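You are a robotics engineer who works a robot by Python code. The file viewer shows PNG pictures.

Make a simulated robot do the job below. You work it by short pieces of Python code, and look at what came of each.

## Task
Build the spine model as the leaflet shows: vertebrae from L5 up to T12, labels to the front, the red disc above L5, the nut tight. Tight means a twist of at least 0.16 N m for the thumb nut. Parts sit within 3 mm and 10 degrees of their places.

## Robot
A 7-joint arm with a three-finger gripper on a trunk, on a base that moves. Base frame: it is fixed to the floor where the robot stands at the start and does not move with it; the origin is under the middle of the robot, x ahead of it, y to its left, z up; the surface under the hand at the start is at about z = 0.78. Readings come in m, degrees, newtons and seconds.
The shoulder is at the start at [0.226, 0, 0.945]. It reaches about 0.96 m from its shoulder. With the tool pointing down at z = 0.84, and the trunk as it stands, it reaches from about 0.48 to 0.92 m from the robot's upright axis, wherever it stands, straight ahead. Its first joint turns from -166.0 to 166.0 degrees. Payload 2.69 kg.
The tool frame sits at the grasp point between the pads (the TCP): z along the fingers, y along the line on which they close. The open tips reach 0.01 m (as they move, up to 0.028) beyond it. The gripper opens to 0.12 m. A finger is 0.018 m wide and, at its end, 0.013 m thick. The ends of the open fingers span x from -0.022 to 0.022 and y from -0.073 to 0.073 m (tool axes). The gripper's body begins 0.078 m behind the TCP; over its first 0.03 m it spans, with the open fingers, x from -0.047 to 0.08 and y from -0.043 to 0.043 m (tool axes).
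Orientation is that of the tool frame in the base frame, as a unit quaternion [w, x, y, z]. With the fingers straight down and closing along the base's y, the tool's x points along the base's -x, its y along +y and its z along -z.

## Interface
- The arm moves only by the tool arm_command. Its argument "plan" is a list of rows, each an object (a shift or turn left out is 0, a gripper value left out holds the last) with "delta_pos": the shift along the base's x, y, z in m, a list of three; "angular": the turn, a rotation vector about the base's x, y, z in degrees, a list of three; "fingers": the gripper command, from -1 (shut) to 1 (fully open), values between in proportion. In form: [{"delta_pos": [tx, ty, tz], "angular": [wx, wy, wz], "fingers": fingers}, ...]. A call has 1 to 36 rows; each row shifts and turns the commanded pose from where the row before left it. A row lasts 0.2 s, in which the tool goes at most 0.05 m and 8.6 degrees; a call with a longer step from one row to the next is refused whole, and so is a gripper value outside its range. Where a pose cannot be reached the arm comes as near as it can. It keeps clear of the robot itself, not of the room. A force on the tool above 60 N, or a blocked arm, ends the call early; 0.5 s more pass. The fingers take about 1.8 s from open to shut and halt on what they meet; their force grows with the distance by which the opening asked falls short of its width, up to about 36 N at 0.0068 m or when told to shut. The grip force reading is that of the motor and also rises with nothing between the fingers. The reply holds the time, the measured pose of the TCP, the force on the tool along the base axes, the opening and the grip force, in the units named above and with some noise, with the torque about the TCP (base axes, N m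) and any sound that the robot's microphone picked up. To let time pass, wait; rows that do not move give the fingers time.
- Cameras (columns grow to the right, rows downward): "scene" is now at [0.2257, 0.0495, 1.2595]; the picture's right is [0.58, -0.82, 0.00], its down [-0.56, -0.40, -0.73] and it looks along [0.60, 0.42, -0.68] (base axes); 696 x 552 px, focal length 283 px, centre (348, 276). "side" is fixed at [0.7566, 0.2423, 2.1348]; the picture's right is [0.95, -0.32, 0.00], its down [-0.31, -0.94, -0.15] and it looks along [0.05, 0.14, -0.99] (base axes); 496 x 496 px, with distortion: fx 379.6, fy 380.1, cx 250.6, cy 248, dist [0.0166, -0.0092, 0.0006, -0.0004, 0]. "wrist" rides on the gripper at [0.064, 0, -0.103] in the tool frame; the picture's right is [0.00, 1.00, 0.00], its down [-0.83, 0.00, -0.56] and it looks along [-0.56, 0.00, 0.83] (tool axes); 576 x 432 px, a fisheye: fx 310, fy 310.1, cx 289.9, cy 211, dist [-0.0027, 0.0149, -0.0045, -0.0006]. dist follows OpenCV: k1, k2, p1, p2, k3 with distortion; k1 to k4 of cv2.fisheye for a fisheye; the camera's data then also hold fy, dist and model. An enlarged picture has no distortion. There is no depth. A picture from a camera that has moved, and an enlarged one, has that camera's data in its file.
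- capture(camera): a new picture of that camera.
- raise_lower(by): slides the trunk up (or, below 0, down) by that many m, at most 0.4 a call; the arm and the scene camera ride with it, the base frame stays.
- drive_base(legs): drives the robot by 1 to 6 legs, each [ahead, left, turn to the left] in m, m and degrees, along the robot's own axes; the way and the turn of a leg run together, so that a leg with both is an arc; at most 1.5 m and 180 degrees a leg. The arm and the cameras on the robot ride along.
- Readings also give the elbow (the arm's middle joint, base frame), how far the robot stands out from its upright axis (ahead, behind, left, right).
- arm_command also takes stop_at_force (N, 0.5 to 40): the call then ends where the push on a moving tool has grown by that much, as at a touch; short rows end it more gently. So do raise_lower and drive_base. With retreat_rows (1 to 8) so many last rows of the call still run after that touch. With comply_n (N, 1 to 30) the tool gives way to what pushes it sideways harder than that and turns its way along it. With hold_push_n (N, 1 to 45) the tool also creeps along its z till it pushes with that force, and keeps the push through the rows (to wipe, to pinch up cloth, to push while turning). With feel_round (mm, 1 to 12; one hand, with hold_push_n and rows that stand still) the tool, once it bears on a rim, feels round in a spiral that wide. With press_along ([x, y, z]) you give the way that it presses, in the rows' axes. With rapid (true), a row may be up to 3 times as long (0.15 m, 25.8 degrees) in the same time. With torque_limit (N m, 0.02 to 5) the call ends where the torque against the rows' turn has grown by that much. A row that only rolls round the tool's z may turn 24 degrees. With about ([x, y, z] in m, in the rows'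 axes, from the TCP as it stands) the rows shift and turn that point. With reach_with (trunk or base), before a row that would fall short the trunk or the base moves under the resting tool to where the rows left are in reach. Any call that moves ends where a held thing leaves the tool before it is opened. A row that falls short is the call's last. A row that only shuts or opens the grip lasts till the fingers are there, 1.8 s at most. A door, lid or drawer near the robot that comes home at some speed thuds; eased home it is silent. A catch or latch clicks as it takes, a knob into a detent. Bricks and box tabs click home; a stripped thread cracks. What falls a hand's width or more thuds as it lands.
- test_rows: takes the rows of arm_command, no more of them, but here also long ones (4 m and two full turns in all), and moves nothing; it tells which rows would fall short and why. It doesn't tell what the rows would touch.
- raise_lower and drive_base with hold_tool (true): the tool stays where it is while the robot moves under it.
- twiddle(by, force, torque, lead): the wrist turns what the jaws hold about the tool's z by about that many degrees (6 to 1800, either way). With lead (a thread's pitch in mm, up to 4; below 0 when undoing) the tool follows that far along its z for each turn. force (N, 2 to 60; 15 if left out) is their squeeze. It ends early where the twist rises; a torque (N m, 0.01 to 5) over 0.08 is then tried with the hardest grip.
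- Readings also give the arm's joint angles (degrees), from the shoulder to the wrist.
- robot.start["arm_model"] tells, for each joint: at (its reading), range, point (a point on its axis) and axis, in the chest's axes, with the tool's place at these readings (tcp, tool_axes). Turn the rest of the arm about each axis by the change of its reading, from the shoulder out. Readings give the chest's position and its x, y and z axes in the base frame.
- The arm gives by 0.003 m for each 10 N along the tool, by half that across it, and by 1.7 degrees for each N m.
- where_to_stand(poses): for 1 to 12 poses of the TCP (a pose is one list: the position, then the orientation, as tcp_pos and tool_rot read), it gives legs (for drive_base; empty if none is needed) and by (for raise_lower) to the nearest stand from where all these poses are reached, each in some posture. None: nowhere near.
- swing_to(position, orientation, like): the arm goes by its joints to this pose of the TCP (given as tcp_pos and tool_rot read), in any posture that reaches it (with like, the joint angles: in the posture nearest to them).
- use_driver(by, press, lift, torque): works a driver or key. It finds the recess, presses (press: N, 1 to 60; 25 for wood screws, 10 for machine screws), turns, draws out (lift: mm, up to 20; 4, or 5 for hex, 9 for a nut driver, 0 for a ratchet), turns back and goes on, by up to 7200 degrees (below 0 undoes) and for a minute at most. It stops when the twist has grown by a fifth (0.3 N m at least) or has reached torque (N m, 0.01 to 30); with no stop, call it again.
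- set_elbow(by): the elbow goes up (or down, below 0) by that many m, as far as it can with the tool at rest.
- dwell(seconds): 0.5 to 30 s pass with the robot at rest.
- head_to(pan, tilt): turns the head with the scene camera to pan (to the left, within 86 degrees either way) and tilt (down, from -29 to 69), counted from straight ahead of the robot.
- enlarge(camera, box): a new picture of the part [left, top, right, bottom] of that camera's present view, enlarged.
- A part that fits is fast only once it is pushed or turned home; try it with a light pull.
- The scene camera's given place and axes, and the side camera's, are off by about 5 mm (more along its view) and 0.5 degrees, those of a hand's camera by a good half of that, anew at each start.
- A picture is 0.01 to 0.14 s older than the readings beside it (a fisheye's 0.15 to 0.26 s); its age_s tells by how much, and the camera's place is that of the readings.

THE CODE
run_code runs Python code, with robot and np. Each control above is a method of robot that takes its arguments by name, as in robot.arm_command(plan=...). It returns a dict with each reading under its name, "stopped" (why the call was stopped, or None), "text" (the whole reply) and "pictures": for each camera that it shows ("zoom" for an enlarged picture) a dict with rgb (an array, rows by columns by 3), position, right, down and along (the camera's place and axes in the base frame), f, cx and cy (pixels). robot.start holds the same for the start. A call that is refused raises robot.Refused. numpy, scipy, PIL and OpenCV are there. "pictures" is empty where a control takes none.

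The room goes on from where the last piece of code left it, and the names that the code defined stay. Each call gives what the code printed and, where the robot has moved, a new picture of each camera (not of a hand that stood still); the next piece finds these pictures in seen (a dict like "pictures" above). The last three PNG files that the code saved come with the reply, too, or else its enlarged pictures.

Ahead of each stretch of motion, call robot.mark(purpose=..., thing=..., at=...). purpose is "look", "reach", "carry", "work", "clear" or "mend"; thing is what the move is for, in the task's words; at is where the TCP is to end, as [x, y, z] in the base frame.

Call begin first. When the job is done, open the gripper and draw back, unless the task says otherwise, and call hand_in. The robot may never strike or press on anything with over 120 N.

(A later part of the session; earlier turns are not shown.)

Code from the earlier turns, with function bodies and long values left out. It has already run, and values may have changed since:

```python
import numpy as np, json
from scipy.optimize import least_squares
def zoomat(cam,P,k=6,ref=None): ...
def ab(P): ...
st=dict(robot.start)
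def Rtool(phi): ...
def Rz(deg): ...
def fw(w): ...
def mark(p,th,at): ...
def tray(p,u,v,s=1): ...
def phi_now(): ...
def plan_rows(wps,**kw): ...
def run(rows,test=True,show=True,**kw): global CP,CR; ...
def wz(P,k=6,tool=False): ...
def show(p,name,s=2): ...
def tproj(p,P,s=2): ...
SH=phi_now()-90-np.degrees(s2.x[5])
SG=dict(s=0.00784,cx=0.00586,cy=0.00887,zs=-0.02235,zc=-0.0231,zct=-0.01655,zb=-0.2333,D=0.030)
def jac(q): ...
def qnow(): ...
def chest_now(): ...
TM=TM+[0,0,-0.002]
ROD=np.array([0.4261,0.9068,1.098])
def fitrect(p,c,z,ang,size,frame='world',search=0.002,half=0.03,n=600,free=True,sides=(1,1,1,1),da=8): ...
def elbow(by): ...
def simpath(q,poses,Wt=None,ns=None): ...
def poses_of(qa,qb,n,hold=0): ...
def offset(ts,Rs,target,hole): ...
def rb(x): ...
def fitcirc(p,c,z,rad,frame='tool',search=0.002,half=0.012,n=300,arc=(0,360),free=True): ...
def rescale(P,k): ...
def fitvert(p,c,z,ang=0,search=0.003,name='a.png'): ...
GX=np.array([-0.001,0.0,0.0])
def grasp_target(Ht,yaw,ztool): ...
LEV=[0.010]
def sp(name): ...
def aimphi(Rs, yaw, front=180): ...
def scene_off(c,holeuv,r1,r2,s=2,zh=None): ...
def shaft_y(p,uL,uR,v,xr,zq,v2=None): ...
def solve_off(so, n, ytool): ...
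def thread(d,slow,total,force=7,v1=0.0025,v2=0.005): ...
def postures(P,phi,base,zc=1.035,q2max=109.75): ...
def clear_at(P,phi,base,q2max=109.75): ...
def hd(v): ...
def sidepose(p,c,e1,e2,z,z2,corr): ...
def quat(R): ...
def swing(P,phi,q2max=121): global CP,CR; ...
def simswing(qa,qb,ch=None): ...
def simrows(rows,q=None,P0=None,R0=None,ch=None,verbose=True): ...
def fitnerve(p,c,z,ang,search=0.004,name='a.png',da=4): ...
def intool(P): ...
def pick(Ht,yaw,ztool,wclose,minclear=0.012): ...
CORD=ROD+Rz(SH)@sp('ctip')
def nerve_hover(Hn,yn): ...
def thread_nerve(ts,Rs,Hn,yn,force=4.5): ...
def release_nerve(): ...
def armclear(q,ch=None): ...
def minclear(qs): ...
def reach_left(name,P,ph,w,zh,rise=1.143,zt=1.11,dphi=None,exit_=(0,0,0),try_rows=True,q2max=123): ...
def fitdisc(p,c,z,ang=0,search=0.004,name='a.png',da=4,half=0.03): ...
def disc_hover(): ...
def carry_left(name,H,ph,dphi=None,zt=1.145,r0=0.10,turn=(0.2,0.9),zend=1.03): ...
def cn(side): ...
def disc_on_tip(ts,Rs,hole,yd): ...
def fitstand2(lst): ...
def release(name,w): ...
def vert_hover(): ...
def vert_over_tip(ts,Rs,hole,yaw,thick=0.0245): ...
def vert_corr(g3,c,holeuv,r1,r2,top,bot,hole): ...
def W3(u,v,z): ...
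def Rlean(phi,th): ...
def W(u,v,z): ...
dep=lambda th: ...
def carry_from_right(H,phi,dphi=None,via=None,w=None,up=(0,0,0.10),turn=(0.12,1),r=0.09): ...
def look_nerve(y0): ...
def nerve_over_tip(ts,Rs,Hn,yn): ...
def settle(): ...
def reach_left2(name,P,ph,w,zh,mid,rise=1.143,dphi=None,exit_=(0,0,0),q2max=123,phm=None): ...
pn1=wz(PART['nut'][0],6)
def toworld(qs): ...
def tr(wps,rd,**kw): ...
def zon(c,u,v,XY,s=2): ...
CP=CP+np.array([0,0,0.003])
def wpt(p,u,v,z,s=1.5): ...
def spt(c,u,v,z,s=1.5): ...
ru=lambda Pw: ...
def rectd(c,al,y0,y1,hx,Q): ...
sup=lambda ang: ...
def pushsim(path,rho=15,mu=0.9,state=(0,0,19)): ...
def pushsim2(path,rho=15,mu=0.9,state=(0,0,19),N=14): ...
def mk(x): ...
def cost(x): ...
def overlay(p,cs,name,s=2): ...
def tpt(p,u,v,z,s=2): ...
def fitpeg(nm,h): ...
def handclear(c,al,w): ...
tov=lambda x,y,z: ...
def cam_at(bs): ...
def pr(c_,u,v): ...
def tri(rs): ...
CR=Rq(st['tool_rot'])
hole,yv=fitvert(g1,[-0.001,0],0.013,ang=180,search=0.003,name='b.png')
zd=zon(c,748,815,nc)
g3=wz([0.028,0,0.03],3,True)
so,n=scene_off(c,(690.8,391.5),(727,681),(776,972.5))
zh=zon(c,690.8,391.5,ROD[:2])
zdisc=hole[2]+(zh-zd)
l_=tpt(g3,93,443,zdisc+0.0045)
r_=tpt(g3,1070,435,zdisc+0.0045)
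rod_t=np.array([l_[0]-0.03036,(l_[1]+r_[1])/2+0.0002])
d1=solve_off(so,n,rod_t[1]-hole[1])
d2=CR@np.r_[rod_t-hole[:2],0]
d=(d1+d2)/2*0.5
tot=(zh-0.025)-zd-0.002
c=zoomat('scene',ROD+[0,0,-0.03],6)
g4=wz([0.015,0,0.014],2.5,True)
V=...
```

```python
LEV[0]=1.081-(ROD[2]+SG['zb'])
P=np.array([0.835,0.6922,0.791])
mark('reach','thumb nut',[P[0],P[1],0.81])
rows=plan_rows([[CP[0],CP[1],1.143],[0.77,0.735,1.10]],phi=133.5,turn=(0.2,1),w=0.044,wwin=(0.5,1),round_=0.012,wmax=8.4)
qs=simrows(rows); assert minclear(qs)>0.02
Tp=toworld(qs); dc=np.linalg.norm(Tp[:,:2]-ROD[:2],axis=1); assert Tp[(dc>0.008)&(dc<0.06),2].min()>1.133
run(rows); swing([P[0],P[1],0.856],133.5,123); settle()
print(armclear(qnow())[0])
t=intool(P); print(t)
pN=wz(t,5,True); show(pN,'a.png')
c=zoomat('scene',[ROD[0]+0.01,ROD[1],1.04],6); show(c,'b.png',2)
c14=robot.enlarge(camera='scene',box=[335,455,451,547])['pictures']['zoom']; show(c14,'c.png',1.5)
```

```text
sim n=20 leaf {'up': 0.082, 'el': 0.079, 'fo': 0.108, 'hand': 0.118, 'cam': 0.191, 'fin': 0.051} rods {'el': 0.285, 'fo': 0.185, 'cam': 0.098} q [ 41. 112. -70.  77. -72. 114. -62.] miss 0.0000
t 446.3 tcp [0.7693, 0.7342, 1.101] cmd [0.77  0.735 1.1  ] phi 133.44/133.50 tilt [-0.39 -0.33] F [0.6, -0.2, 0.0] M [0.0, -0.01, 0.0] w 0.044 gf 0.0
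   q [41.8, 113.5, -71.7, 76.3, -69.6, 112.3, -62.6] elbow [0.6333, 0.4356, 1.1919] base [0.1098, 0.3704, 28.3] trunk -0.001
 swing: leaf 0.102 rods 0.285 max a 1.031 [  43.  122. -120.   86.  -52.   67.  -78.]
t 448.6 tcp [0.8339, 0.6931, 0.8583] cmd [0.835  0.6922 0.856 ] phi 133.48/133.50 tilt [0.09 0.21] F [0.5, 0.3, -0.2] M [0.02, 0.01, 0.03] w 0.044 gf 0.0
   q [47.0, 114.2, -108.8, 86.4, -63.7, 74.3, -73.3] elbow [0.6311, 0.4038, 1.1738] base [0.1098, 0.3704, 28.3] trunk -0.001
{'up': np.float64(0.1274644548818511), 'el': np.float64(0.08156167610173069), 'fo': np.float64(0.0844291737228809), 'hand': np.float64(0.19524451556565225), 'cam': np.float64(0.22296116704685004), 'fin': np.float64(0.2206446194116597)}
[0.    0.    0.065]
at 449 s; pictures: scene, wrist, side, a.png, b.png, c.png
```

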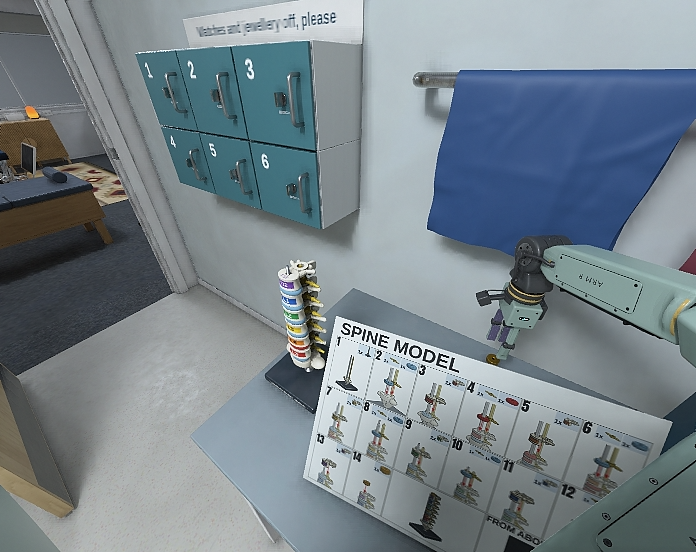

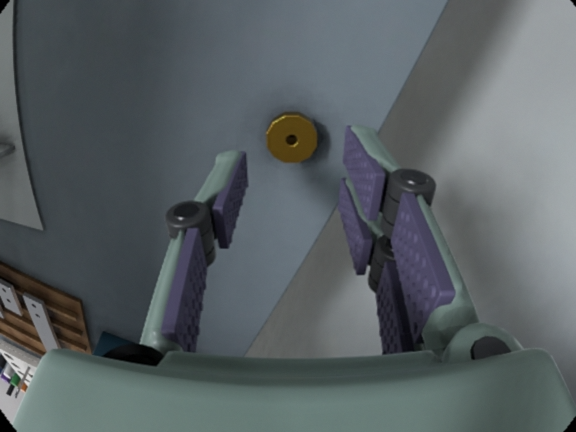

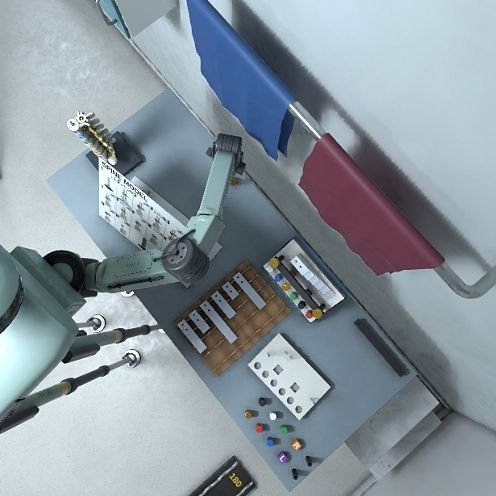

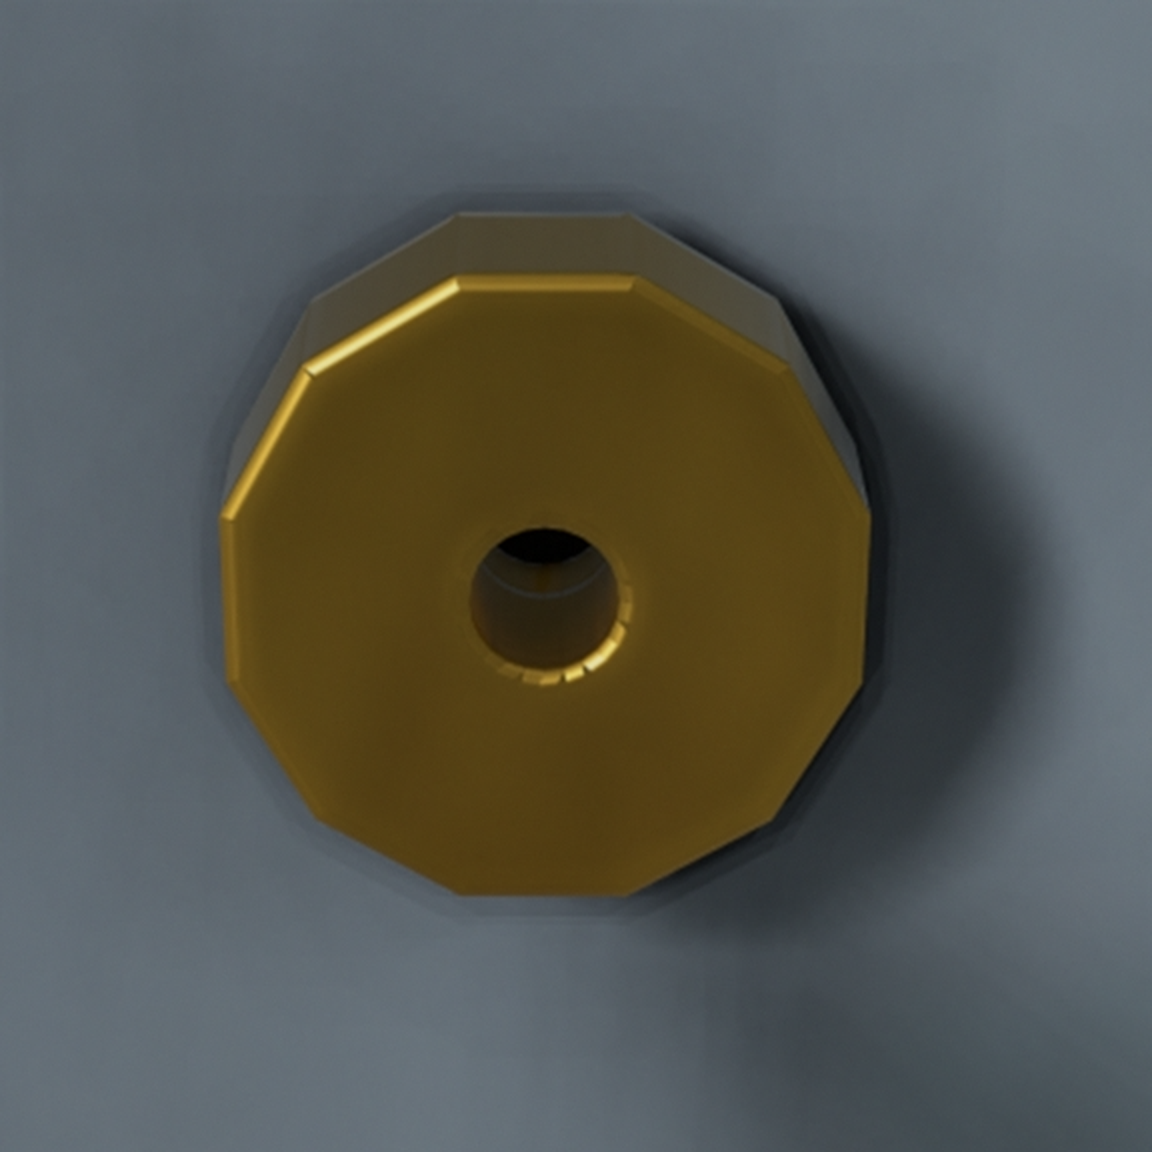

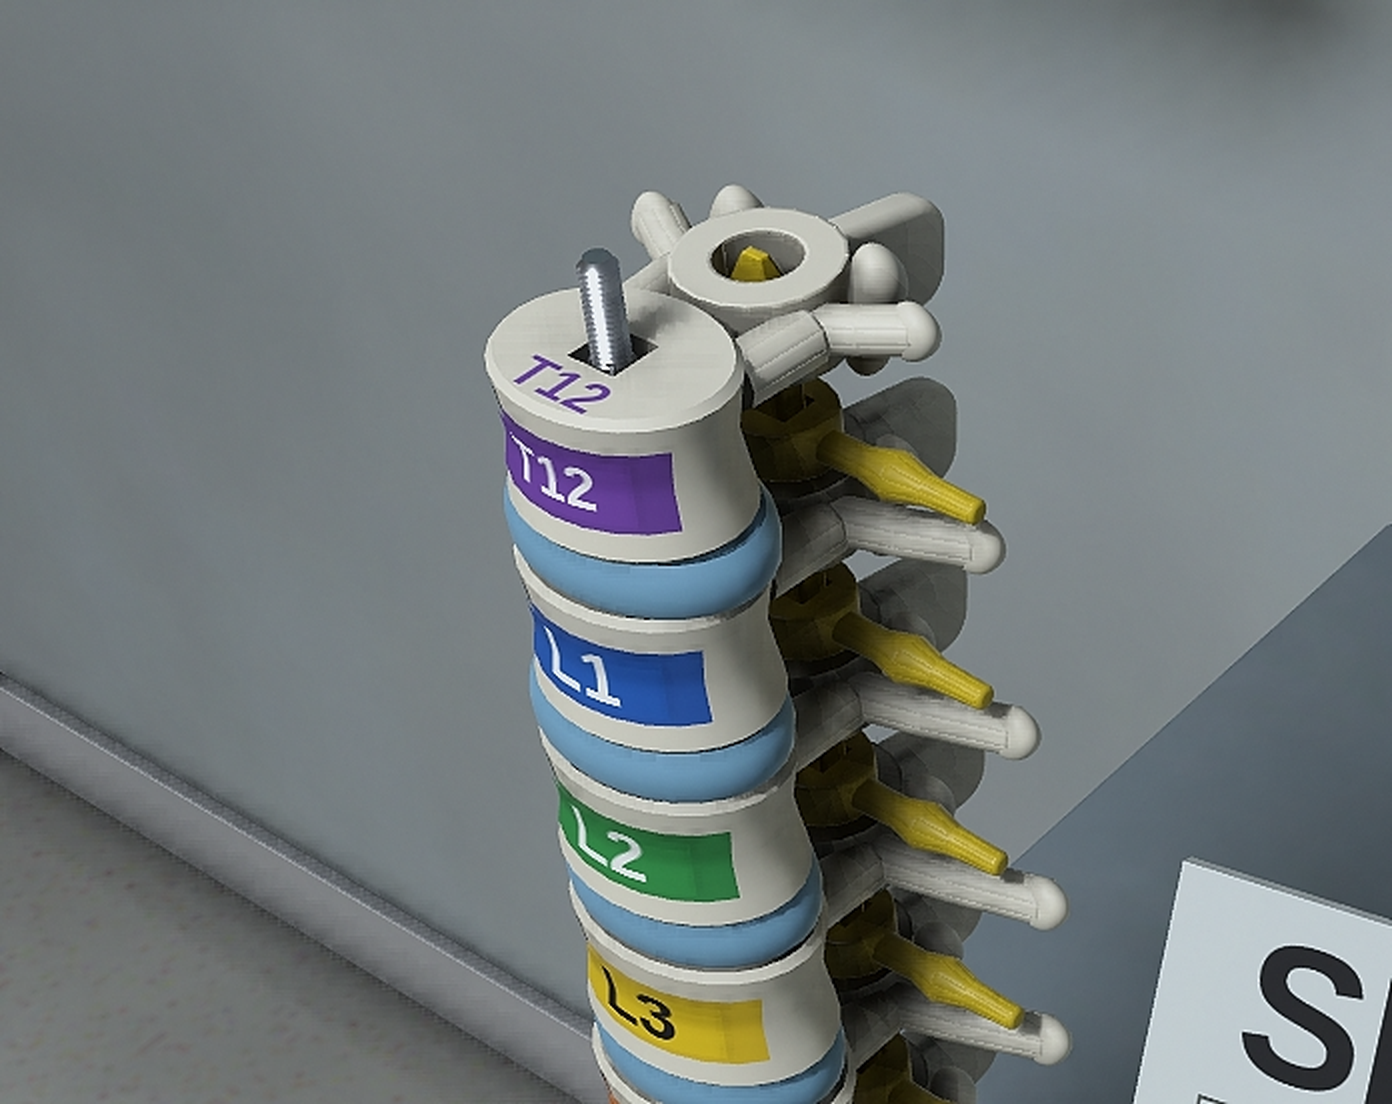

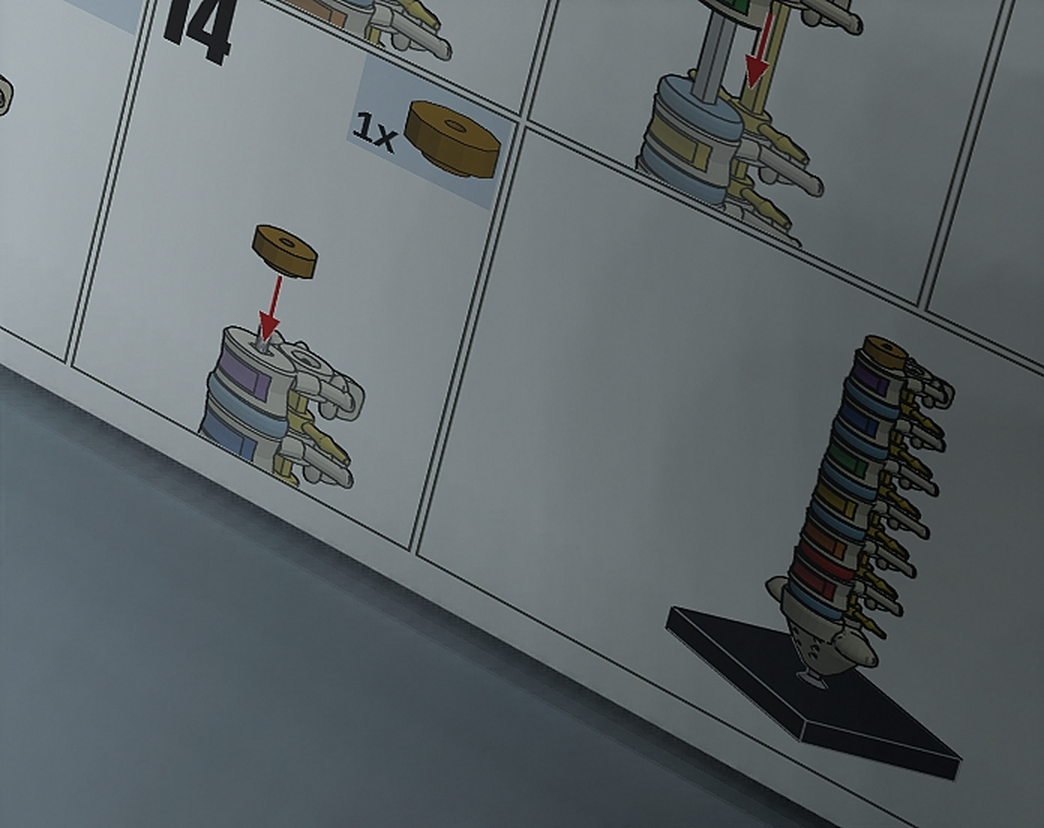

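```python
print(CP, phi_now(), st['tcp_pos'])
VN=[(457,275),(638,276),(791,368),(871,516),(862,682),(774,821),(627,896),(461,895),(316,819),(228,681),(221,519),(303,368)]
def nutfit(p,V,z,s=2):
    Q=np.array([tpt(p,*uv,z,s) for uv in V]); cN=Q.mean(0); an=np.arctan2(*(Q-cN)[:,[1,0]].T)
    return cN,np.linalg.norm(Q-cN,axis=1).mean(),np.degrees(np.angle(np.exp(1j*(an-np.radians(15))*12).mean()))/12,Q
for z in (0.064,0.066,0.068):
    cN,RN,yN,Q=nutfit(pN,VN,z)
    # lower edge of the prism, straight under its upper corners
    zb=[least_squares(lambda x:tproj(pN,[Q[i,0],Q[i,1],x[0]])[0]-uv,[z+0.009]).x[0]-z for i,uv in ((0,(457,212)),(1,(631,212)),(2,(778,299)),(11,(311,299)))]
    print(z,cN*1000,'R %.2f yaw %.2f'%(RN*1000,yN),'prism',np.round(np.array(zb)*1000,1),'bore',(tpt(pN,619,600,z+0.0005)-tpt(pN,470,600,z+0.0005))[1]*1000,'depth',(least_squares(lambda x:tproj(pN,[cN[0]-0.0033,cN[1],x[0]])[0][1]-563,[z+0.012]).x[0]-z)*1000)
# two views together
def wray(p,u,v,s):
    o,d_=tray(p,u,v,s); return p['tcp']+p['Rt']@o,(p['Rt']@d_)/np.linalg.norm(d_)
print('triangulated top',tri([wray(pN,545,600,2),wray(pn1,478,389,1.5)]))
print('tip',zon(c,597,256,ROD[:2]),'T12 top',zon(c,613,355,ROD[:2]),'canal top',zon(c,759,255,CORD[:2]))
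for nm,uv,xy_ in (('art R',(870,243),(0.041,-0.0135)),('transv R',(919,302),(0.0375,-0.027)),('spinous',(905,194),(0.058,0))):
    print(nm,zon(c,*uv,(ROD+Rz(SH)@np.array([*xy_,0]))[:2]))
```

```text
[0.835  0.6922 0.856 ] 133.5 [0.8339, 0.693, 0.858]
0.064 [ 0.3666 -1.2864 64.    ] R 14.99 yaw -0.25 prism [ 9.7  9.9 10.1 10. ] bore 6.727581922056974 depth 13.806328940461368
0.066 [-0.3868 -1.2751 66.    ] R 15.17 yaw -0.25 prism [ 9.8 10.  10.3 10.2] bore 6.808054920279799 depth 13.863854112410284
0.068 [-1.1402 -1.2639 68.    ] R 15.35 yaw -0.25 prism [ 9.9 10.1 10.4 10.3] bore 6.888527918502623 depth 13.921379284359132
triangulated top [0.8332 0.6925 0.7935]
tip 1.0975944592488398 T12 top 1.0804840988668643 canal top 1.081185082983397
art R 1.082943907448489
transv R 1.079742015840514
spinous 1.0773000367622603
at 449 s; pictures: none, as the robot has not moved
```

```python
import inspect
print(CP,phi_now(),qnow())
print(st.keys())
```

```text
[0.835  0.6922 0.856 ] 133.5 [ 0.8203  1.9932 -1.8989  1.508  -1.11    1.2968 -1.2793]
dict_keys(['stopped', 'text', 'time', 'tcp_pos', 'tool_rot', 'wrist_force', 'moment', 'width', 'gripper_force', 'joint angles', 'elbow', 'trunk travel left (down, up)', 'robot x, y, heading', 'stands out', 'chest position', 'chest axes', 'head pan, tilt', 'pictures', 'arm_model', "joints allow a turn about the tool's z of", 'mean force', 'stopped in row 9', 'stopped in row 17', 'heard', 'stopped in row 12', 'stopped in row 11', 'stopped in row 8'])
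at 449 s; pictures: none, as the robot has not moved
```

```python
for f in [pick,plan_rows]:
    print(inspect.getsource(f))
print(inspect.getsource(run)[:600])
print(st['text'])
pN=wz([0.0002,-0.0013,0.0645],4,tool=True); show(pN,'n1.png',2)
print(pN['rgb'].shape)
```

```text
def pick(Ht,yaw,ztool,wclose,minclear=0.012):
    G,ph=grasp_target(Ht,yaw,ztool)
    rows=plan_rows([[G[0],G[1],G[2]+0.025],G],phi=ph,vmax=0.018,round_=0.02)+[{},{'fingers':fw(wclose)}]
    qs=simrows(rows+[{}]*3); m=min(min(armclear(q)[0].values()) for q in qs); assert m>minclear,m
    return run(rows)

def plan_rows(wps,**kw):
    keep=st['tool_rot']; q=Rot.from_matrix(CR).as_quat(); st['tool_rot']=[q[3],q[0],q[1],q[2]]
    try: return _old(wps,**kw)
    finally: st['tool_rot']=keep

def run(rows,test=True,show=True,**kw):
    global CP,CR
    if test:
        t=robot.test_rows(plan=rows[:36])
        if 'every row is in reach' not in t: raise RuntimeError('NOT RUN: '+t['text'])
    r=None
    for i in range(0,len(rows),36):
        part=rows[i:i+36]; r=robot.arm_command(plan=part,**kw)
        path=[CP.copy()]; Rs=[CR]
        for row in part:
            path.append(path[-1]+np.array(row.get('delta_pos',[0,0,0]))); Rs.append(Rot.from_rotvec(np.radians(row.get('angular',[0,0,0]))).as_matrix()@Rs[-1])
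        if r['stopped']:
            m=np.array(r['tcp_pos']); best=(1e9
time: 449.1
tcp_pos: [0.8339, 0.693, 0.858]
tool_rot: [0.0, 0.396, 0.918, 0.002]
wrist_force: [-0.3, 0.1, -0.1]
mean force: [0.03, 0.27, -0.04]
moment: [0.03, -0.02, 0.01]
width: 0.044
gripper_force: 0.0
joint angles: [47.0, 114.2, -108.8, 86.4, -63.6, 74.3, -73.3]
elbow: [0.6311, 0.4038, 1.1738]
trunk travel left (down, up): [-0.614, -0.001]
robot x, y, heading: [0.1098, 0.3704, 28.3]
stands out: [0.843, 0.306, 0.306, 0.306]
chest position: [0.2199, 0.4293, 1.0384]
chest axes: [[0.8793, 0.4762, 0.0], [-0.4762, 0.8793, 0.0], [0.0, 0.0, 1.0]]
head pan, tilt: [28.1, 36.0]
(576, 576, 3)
at 449 s; pictures: n1.png
```

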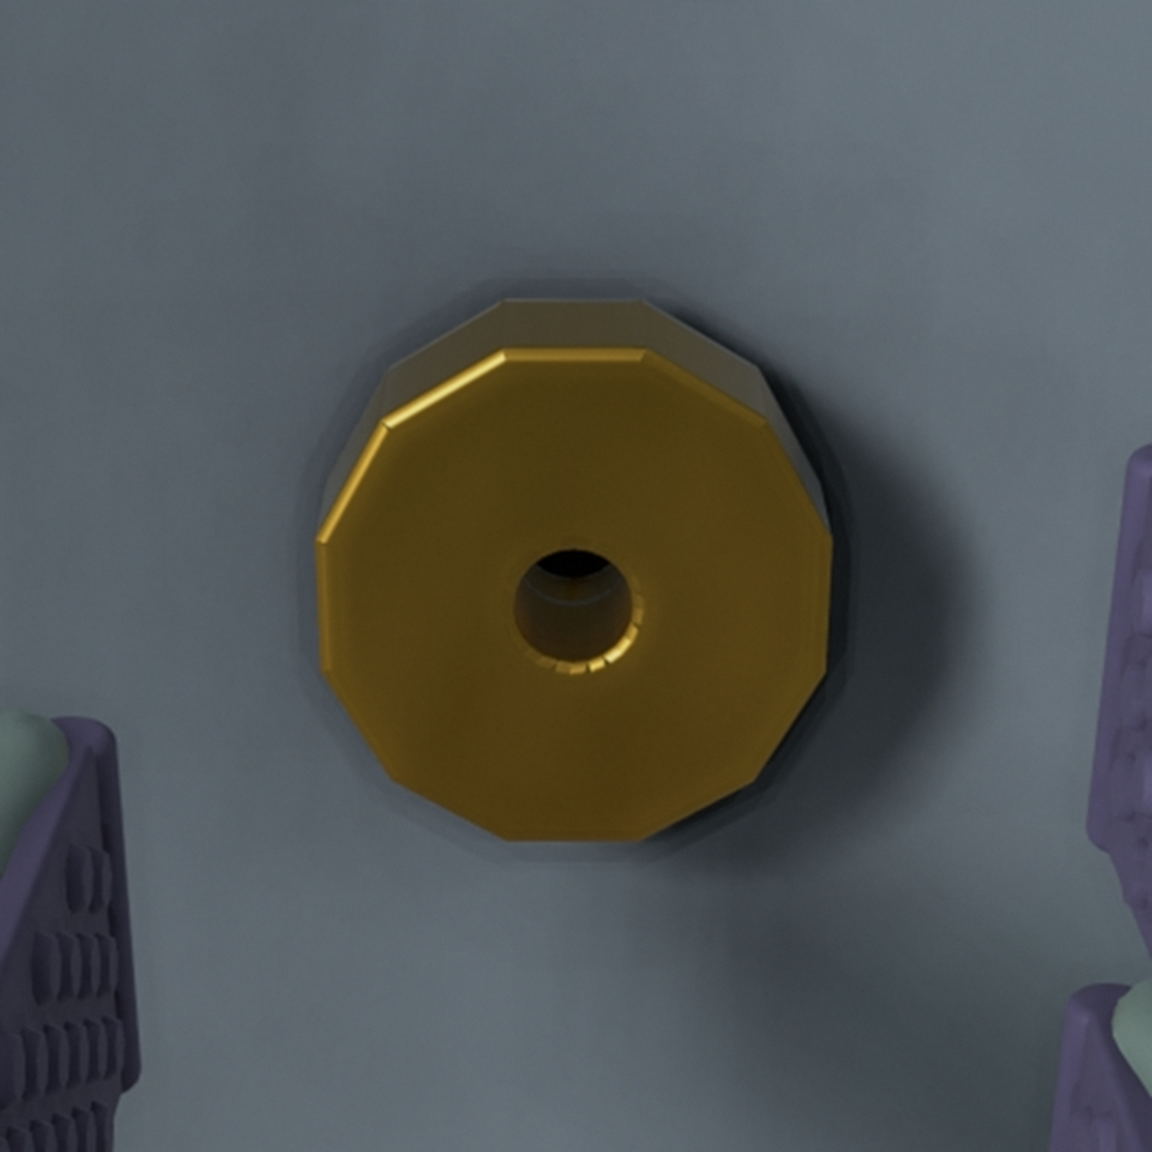

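```python
print(GX,TM)
V=[(505,350),(646,350),(767,422),(833,541),(827,670),(756,783),(644,841),(507,841),(393,780),(323,669),(317,542),(384,424)]
for z in (0.063,0.0645,0.066):
    c_,R_,y_,Q=nutfit(pN,V,z); print(z,c_*1000,R_*1000,y_)
p=robot.capture(camera='wrist')['pictures']['wrist']; show(p,'n2.png',2)
```

```text
[-0.001  0.     0.   ] [ 0.0632 -0.0022 -0.1027]
0.063 [ 0.746  -1.2538 63.    ] 14.857642311939955 -0.35752895119836475
0.0645 [ 0.181 -1.245 64.5  ] 14.99214039400653 -0.3575289511983602
0.066 [-0.3841 -1.2361 66.    ] 15.126638476073104 -0.3575289511983677
at 449 s; pictures: n2.png
```

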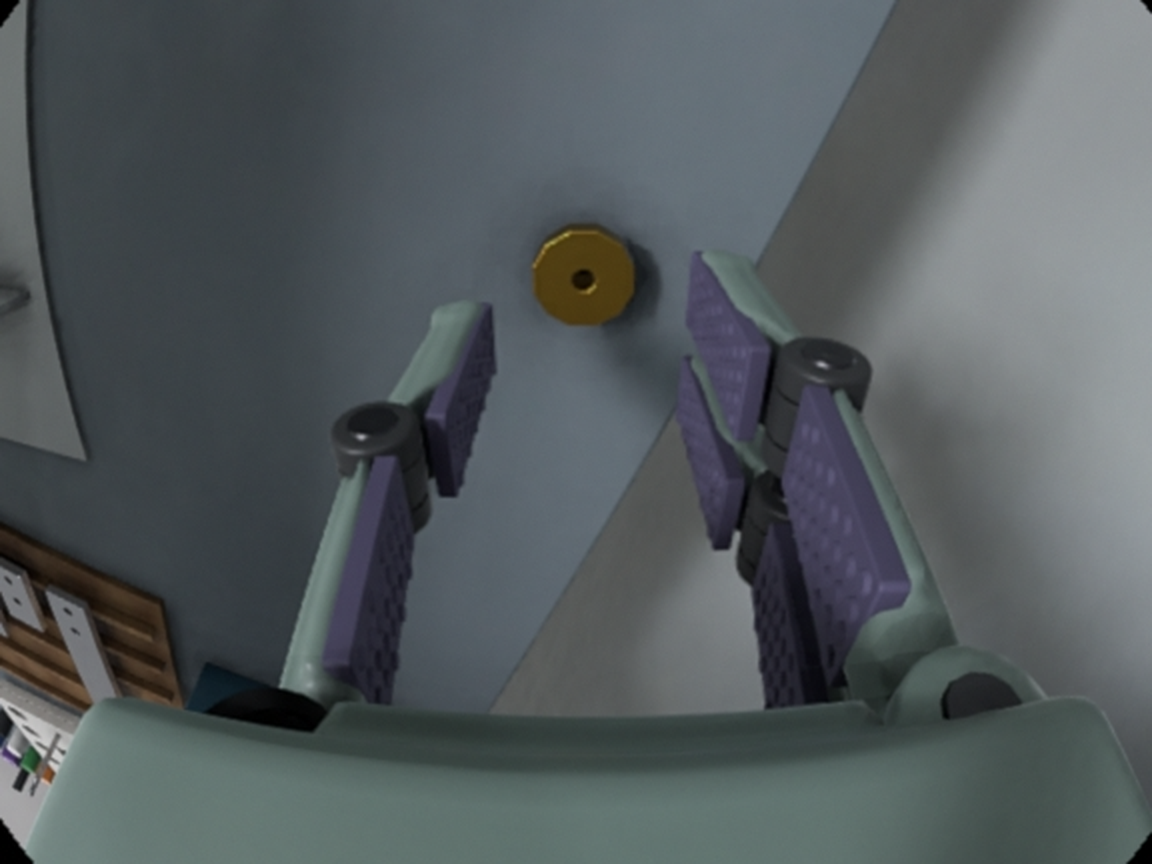

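```python
Ht=np.array([0.00018,-0.00125,0.0645])
G,ph=grasp_target(Ht,-0.3,0.0185); print(G,ph)
mark('reach','thumb nut',G)
rows=plan_rows([[G[0],G[1],G[2]+0.025],G],phi=ph,vmax=0.014,round_=0.02,w=0.040)+[{},{}]
qs=simrows(rows+[{}]*3); print(minclear(qs))
r=run(rows)
pN2=wz([-0.001,0,0.0185],3,tool=True); show(pN2,'n1.png',2)
```

```text
[0.8333 0.6922 0.81  ] 133.8
 sim n=10 leaf {'up': 0.095, 'el': 0.05, 'fo': 0.04, 'hand': 0.194, 'cam': 0.223, 'fin': 0.221} rods {'el': 0.486, 'fo': 0.4, 'cam': 0.351} q [  48.  106. -106.   87.  -72.   75.  -70.] miss 0.0000
0.03994285357641651
t 451.2 tcp [0.8338, 0.6919, 0.8134] cmd [0.8333 0.6922 0.81  ] phi 133.84/133.80 tilt [-0.06  0.15] F [-0.6, 0.2, 1.1] M [-0.02, 0.0, 0.03] w 0.04 gf 0.0
   q [47.1, 108.7, -108.8, 87.3, -69.5, 73.1, -71.5] elbow [0.6407, 0.4, 1.1423] base [0.1098, 0.3704, 28.3] trunk -0.001
    {'mean force': [-0.3, -0.22, 0.26]}
at 451 s; pictures: scene, wrist, side, n1.png
```

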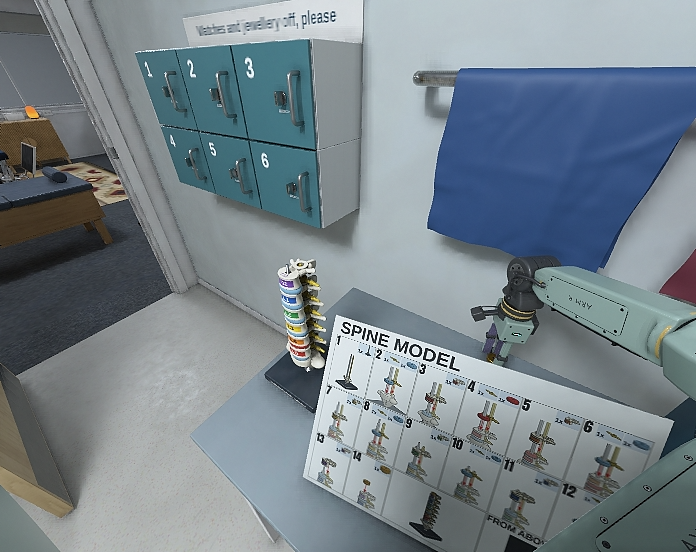

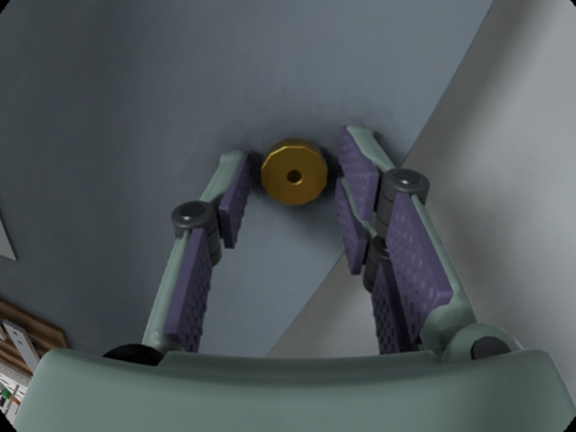

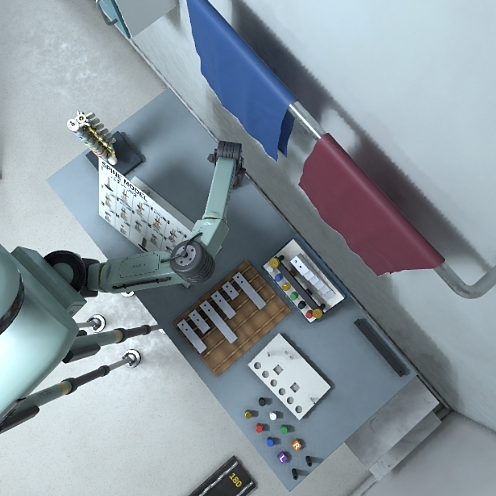

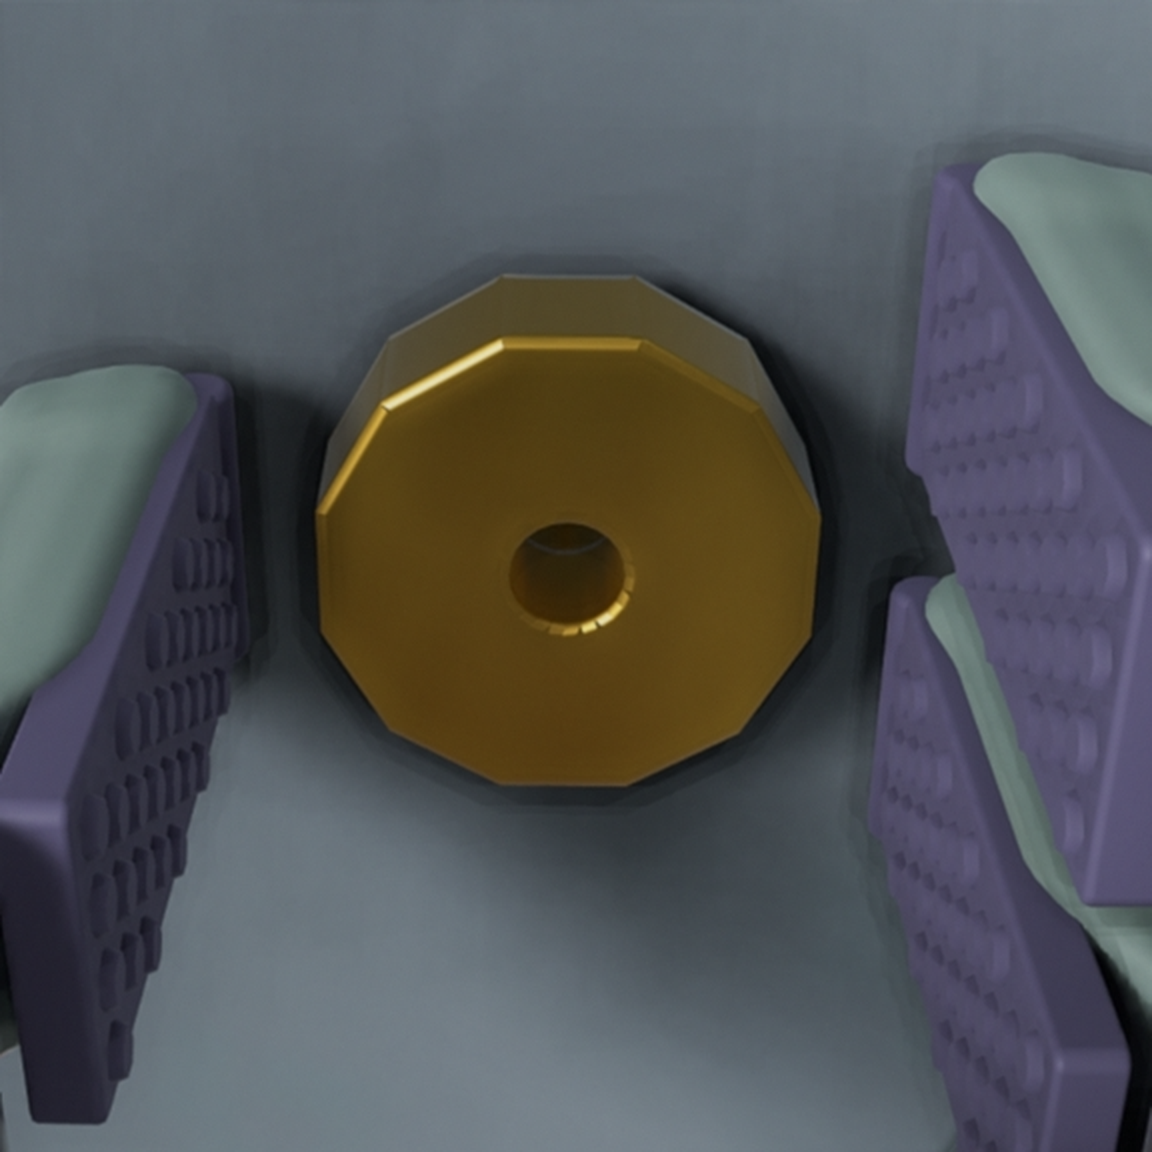

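```python
V=[(503,338),(640,339),(759,405),(821,518),(812,638),(739,733),(625,786),(502,785),(390,732),(322,635),(317,514),(383,404)]
for z in (0.0185,0.020,0.0215):
    c_,R_,y_,Q=nutfit(pN2,V,z); print(z,c_*1000,R_*1000,y_)
for nm,uv in dict(thumbF=(228,380),thumbB=(248,655),f1F=(940,170),f1B=(908,465),f2F=(893,585),f2B=(870,835)).items():
    print(nm,tpt(pN2,*uv,0.028)*1000)
```

```text
0.0185 [ 0.2682 -0.2699 18.5   ] 14.941072177900276 0.11606141342207184
0.02 [-0.5102 -0.2456 20.    ] 15.125984948468584 0.11606141342206784
0.0215 [-1.2886 -0.2214 21.5   ] 15.310897719036896 0.11606141342206606
thumbF [  8.2752 -20.4861  28.    ]
thumbB [-10.4387 -20.4749  28.    ]
f1F [21.1264 20.5695 28.    ]
f1B [ 3.0139 20.4579 28.    ]
f2F [-5.1688 20.2833 28.    ]
f2B [-24.0118  20.4348  28.    ]
at 451 s; pictures: none, as the robot has not moved
```

```python
d=CR@np.array([0.0008,-0.0002,0.0005])
r=run([{'delta_pos':[float(x) for x in d]},{},{'fingers':fw(0.0235)},{},{}],test=False)
pN3=wz([-0.001,0,0.0185],3,tool=True); show(pN3,'n1.png',2)
```

```text
t 452.7 tcp [0.8332, 0.6924, 0.8108] cmd [0.8326 0.6926 0.8095] phi 133.84/133.80 tilt [-0.11  0.04] F [-0.1, 0.1, -0.1] M [0.03, 0.01, -0.01] w 0.028 gf 20.0
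   q [47.1, 108.7, -108.9, 87.4, -69.5, 73.0, -71.4] elbow [0.6407, 0.4, 1.1423] base [0.1098, 0.3704, 28.3] trunk -0.001
    {'mean force': [-0.16, 0.04, -0.07]}
at 453 s; pictures: scene, wrist, side, n1.png
```

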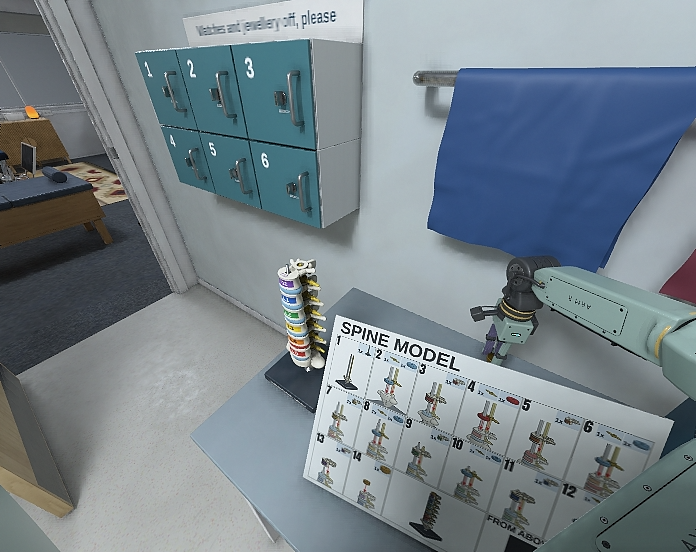

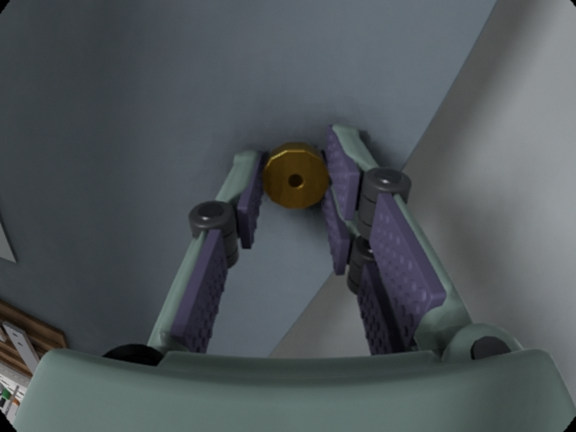

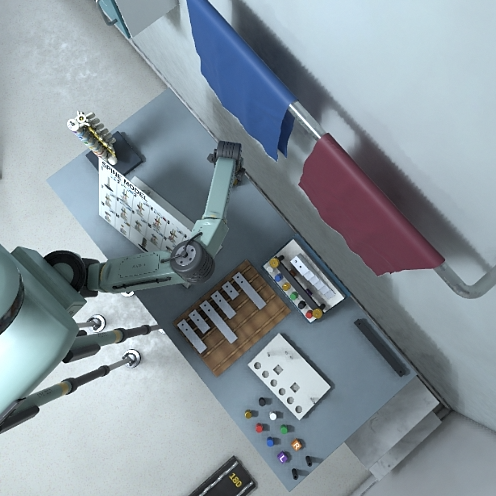

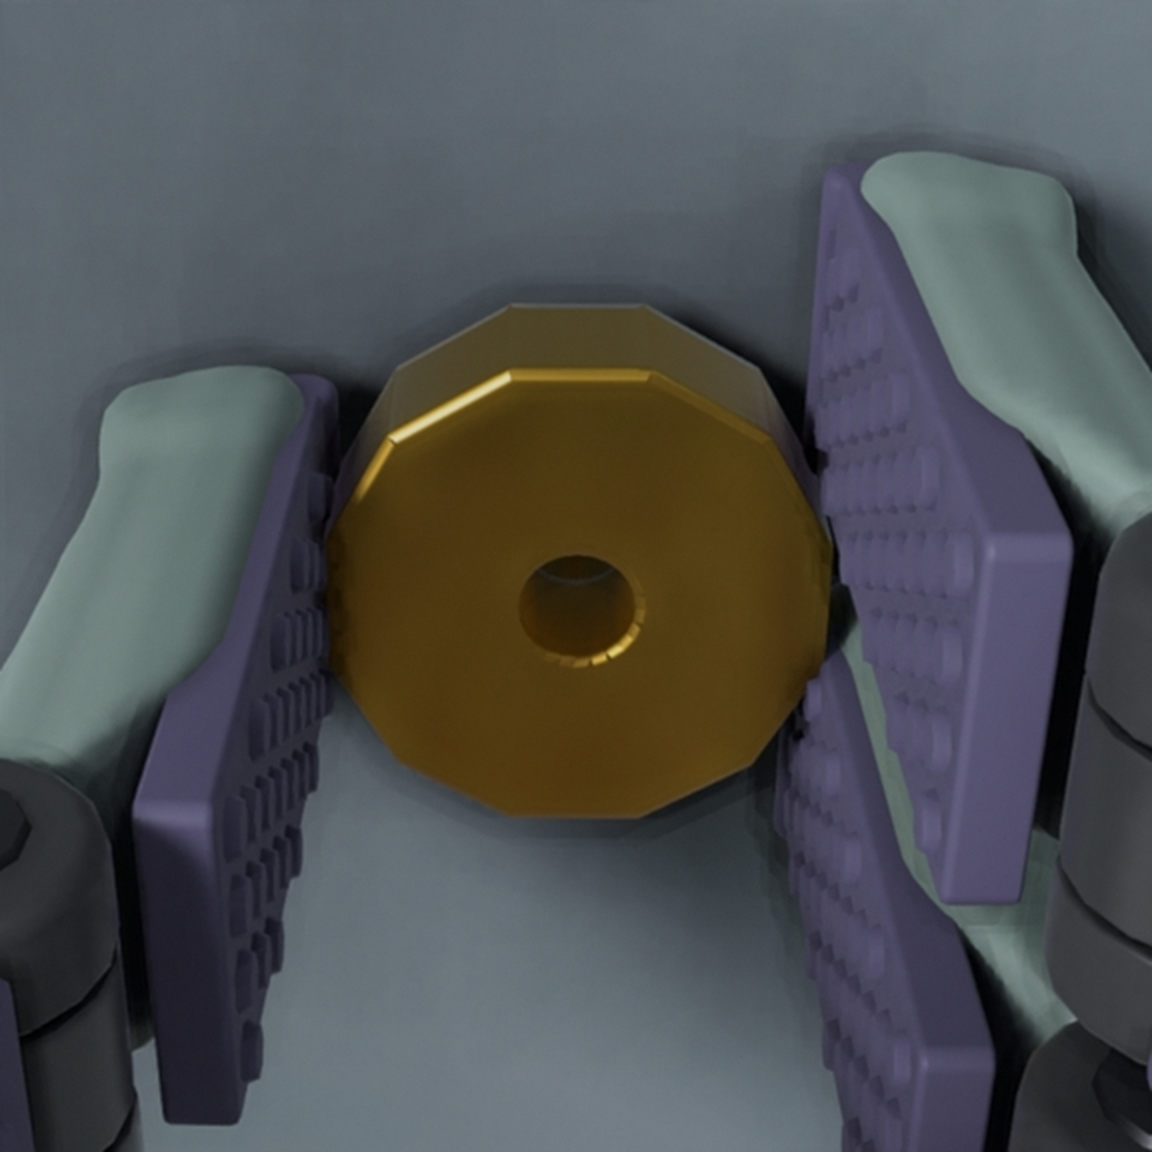

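```python
V=[(511,369),(650,370),(771,436),(834,551),(826,672),(752,766),(637,819),(511,818),(397,764),(330,668),(326,548),(390,437)]
for z in (0.0165,0.0175,0.0185):
    c_,R_,y_,Q=nutfit(pN3,V,z); print(z,c_*1000,R_*1000,y_)
print(ROD,SH)
# carry plan
for phiT in (250,):
    hover=ROD-Rtool(phiT)@np.array([0.014,0,0]); hover[2]=1.098+0.032+0.012
    print(hover)
    for via in ([[CP[0],CP[1],1.00],[0.72,0.80,1.15],hover],[[CP[0],CP[1],1.10],[0.62,0.86,1.155],hover],[[CP[0],CP[1],1.15],hover]):
        rows=plan_rows(via,dphi=phiT-phi_now(),vmax=0.04,turn=(0.15,0.95),round_=0.12)
        qs=simrows(rows); print(len(rows),minclear(qs), robot.test_rows(plan=rows[:36])['text'][:200])
```

```text
0.0165 [-0.7973  0.3107 16.5   ] 15.00152841446942 -0.03719400251891559
0.0175 [-1.3339  0.332  17.5   ] 15.127379132462504 -0.037194002518916955
0.0185 [-1.8704  0.3533 18.5   ] 15.253229850455597 -0.037194002518918
[0.4261 0.9068 1.098 ] 20.959243866323263
[0.4309 0.92   1.142 ]
 sim n=23 leaf {'up': 0.101, 'el': 0.054, 'fo': 0.047, 'hand': 0.154, 'cam': 0.197, 'fin': 0.074} rods {'el': 0.273, 'fo': 0.219, 'cam': 0.149} q [   7.  121.  -68.   86.  -58.  111. -130.] miss 0.0000
23 0.04736817857480914 every row is in reach
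 sim n=24 leaf {'up': 0.101, 'el': 0.054, 'fo': 0.047, 'hand': 0.159, 'cam': 0.202, 'fin': 0.08} rods {'el': 0.273, 'fo': 0.219, 'cam': 0.149} q [   7.  121.  -68.   86.  -58.  111. -130.] miss 0.0000
24 0.04732530112758977 every row is in reach
 sim n=25 leaf {'up': 0.101, 'el': 0.054, 'fo': 0.047, 'hand': 0.15, 'cam': 0.198, 'fin': 0.067} rods {'el': 0.274, 'fo': 0.22, 'cam': 0.149} q [   7.  122.  -68.   86.  -57.  110. -130.] miss 0.0000
25 0.04728238631919596 every row is in reach
at 453 s; pictures: scene, wrist, side
```

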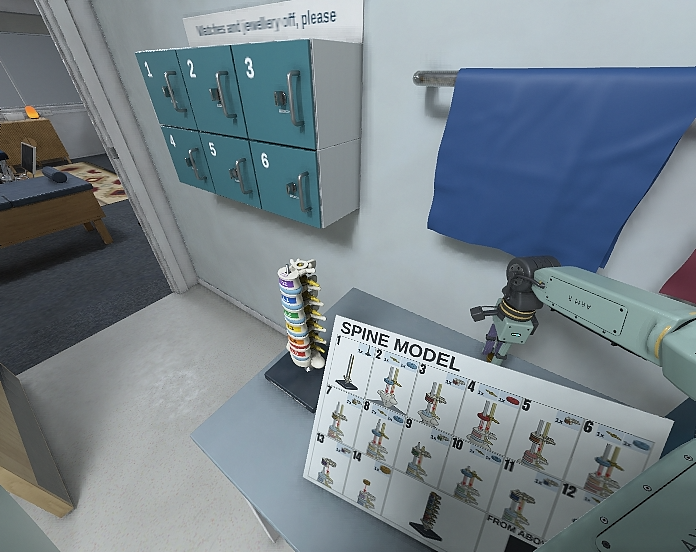

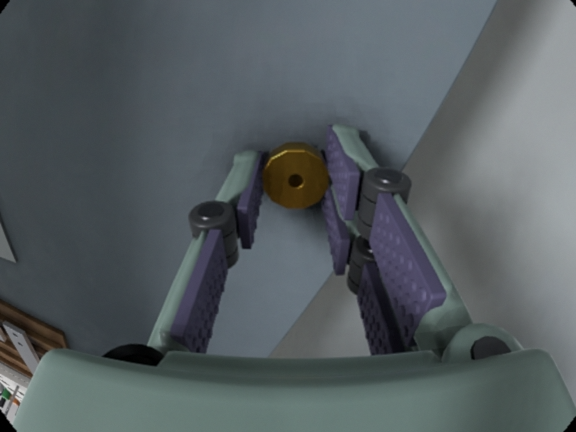

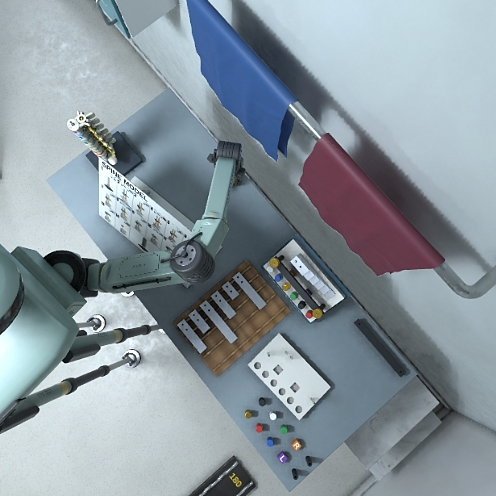

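```python
print(SG,LEV)
for via in ([[CP[0],CP[1],1.00],[0.72,0.80,1.15],hover],[[CP[0],CP[1],1.10],[0.62,0.86,1.155],hover],[[CP[0],CP[1],1.15],hover],[[CP[0],CP[1],0.90],[0.76,0.72,1.155],hover]):
    rows=plan_rows(via,dphi=250-phi_now(),vmax=0.04,turn=(0.15,0.95),round_=0.12)
    qs=simrows(rows); P=toworld(qs); print(np.array([np.r_[ab(p[:2]),p[2]] for p in P[::5]]).round(3).T)
```

```text
{'s': 0.008, 'cx': np.float64(0.006009045582433468), 'cy': np.float64(0.009037135099942587), 'zs': np.float64(-0.02223678953779944), 'zc': np.float64(-0.02341394955845191), 'zct': np.float64(-0.016804373292650342), 'zb': np.float64(-0.2369728234660459), 'D': np.float64(0.030466759251723367)} [np.float64(0.21997282346604574)]
 sim n=23 leaf {'up': 0.101, 'el': 0.054, 'fo': 0.047, 'hand': 0.154, 'cam': 0.197, 'fin': 0.074} rods {'el': 0.273, 'fo': 0.219, 'cam': 0.149} q [   7.  121.  -68.   86.  -58.  111. -130.] miss 0.0000
[[1.028 1.028 1.026 1.014 0.987 0.94  0.875 0.806 0.755 0.737]
 [0.342 0.342 0.345 0.371 0.427 0.497 0.567 0.634 0.683 0.7  ]
 [0.    0.    0.    0.    0.    0.    0.    0.    0.    0.   ]
 [0.814 0.846 0.927 1.018 1.091 1.138 1.149 1.147 1.145 1.145]]
 sim n=24 leaf {'up': 0.101, 'el': 0.054, 'fo': 0.047, 'hand': 0.159, 'cam': 0.202, 'fin': 0.08} rods {'el': 0.273, 'fo': 0.219, 'cam': 0.149} q [   7.  121.  -68.   86.  -58.  111. -130.] miss 0.0000
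[[1.028 1.028 1.028 1.026 1.001 0.955 0.902 0.837 0.772 0.74 ]
 [0.342 0.342 0.342 0.345 0.388 0.466 0.545 0.617 0.671 0.698]
 [0.    0.    0.    0.    0.    0.    0.    0.    0.    0.   ]
 [0.814 0.845 0.923 1.02  1.099 1.132 1.147 1.152 1.148 1.145]]
 sim n=25 leaf {'up': 0.101, 'el': 0.054, 'fo': 0.047, 'hand': 0.15, 'cam': 0.198, 'fin': 0.067} rods {'el': 0.274, 'fo': 0.22, 'cam': 0.149} q [   7.  122.  -68.   86.  -57.  110. -130.] miss 0.0000
[[1.028 1.028 1.028 1.028 1.015 0.963 0.902 0.841 0.782 0.746 0.737]
 [0.342 0.342 0.342 0.342 0.358 0.422 0.497 0.572 0.644 0.689 0.7  ]
 [0.    0.    0.    0.    0.    0.    0.    0.    0.    0.    0.   ]
 [0.814 0.844 0.919 1.016 1.108 1.15  1.149 1.147 1.146 1.145 1.145]]
 sim n=23 leaf {'up': 0.101, 'el': 0.054, 'fo': 0.047, 'hand': 0.15, 'cam': 0.186, 'fin': 0.066} rods {'el': 0.273, 'fo': 0.219, 'cam': 0.149} q [   7.  122.  -68.   86.  -58.  111. -130.] miss 0.0000
[[1.028 1.027 1.018 1.    0.97  0.916 0.856 0.796 0.752 0.737]
 [0.342 0.343 0.351 0.367 0.399 0.466 0.544 0.623 0.68  0.7  ]
 [0.    0.    0.    0.    0.    0.    0.    0.    0.    0.   ]
 [0.814 0.847 0.928 1.024 1.111 1.152 1.151 1.148 1.145 1.145]]
at 453 s; pictures: none, as the robot has not moved
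```

```python
hover=ROD-Rtool(250)@np.array([0.012,0,0]); hover[2]=1.098+0.031+0.011
mark('carry','thumb nut',[ROD[0],ROD[1],1.127])
rows=plan_rows([[CP[0],CP[1],1.00],[0.72,0.80,1.152],hover+[0.04,-0.015,0.008],hover],dphi=250-phi_now(),vmax=0.036,turn=(0.15,0.92),round_=[0.12,0.12,0.03])+[{},{}]
qs=simrows(rows); assert minclear(qs)>0.02; print(len(rows))
r=run(rows)
pH=wz([0.012,0,0.045],3,tool=True); show(pH,'n1.png',2)
cH=zoomat('scene',ROD+[0,0,0.01],6); show(cH,'n2.png',2)
```

```text
sim n=27 leaf {'up': 0.1, 'el': 0.054, 'fo': 0.047, 'hand': 0.158, 'cam': 0.196, 'fin': 0.077} rods {'el': 0.274, 'fo': 0.218, 'cam': 0.148} q [   7.  121.  -68.   87.  -58.  111. -129.] miss 0.0000
27
t 458.3 tcp [0.43, 0.9173, 1.1406] cmd [0.4302 0.9181 1.14  ] phi -110.04/-110.00 tilt [0.19 0.13] F [0.3, -0.2, -0.7] M [-0.03, 0.01, -0.03] w 0.028 gf 20.2
   q [6.5, 120.4, -67.4, 87.4, -58.6, 110.9, -128.6] elbow [0.5757, 0.6209, 1.2305] base [0.1098, 0.3704, 28.3] trunk -0.001
    {'mean force': [0.04, -0.48, -0.77]}
at 458 s; pictures: scene, wrist, side, n1.png, n2.png
```

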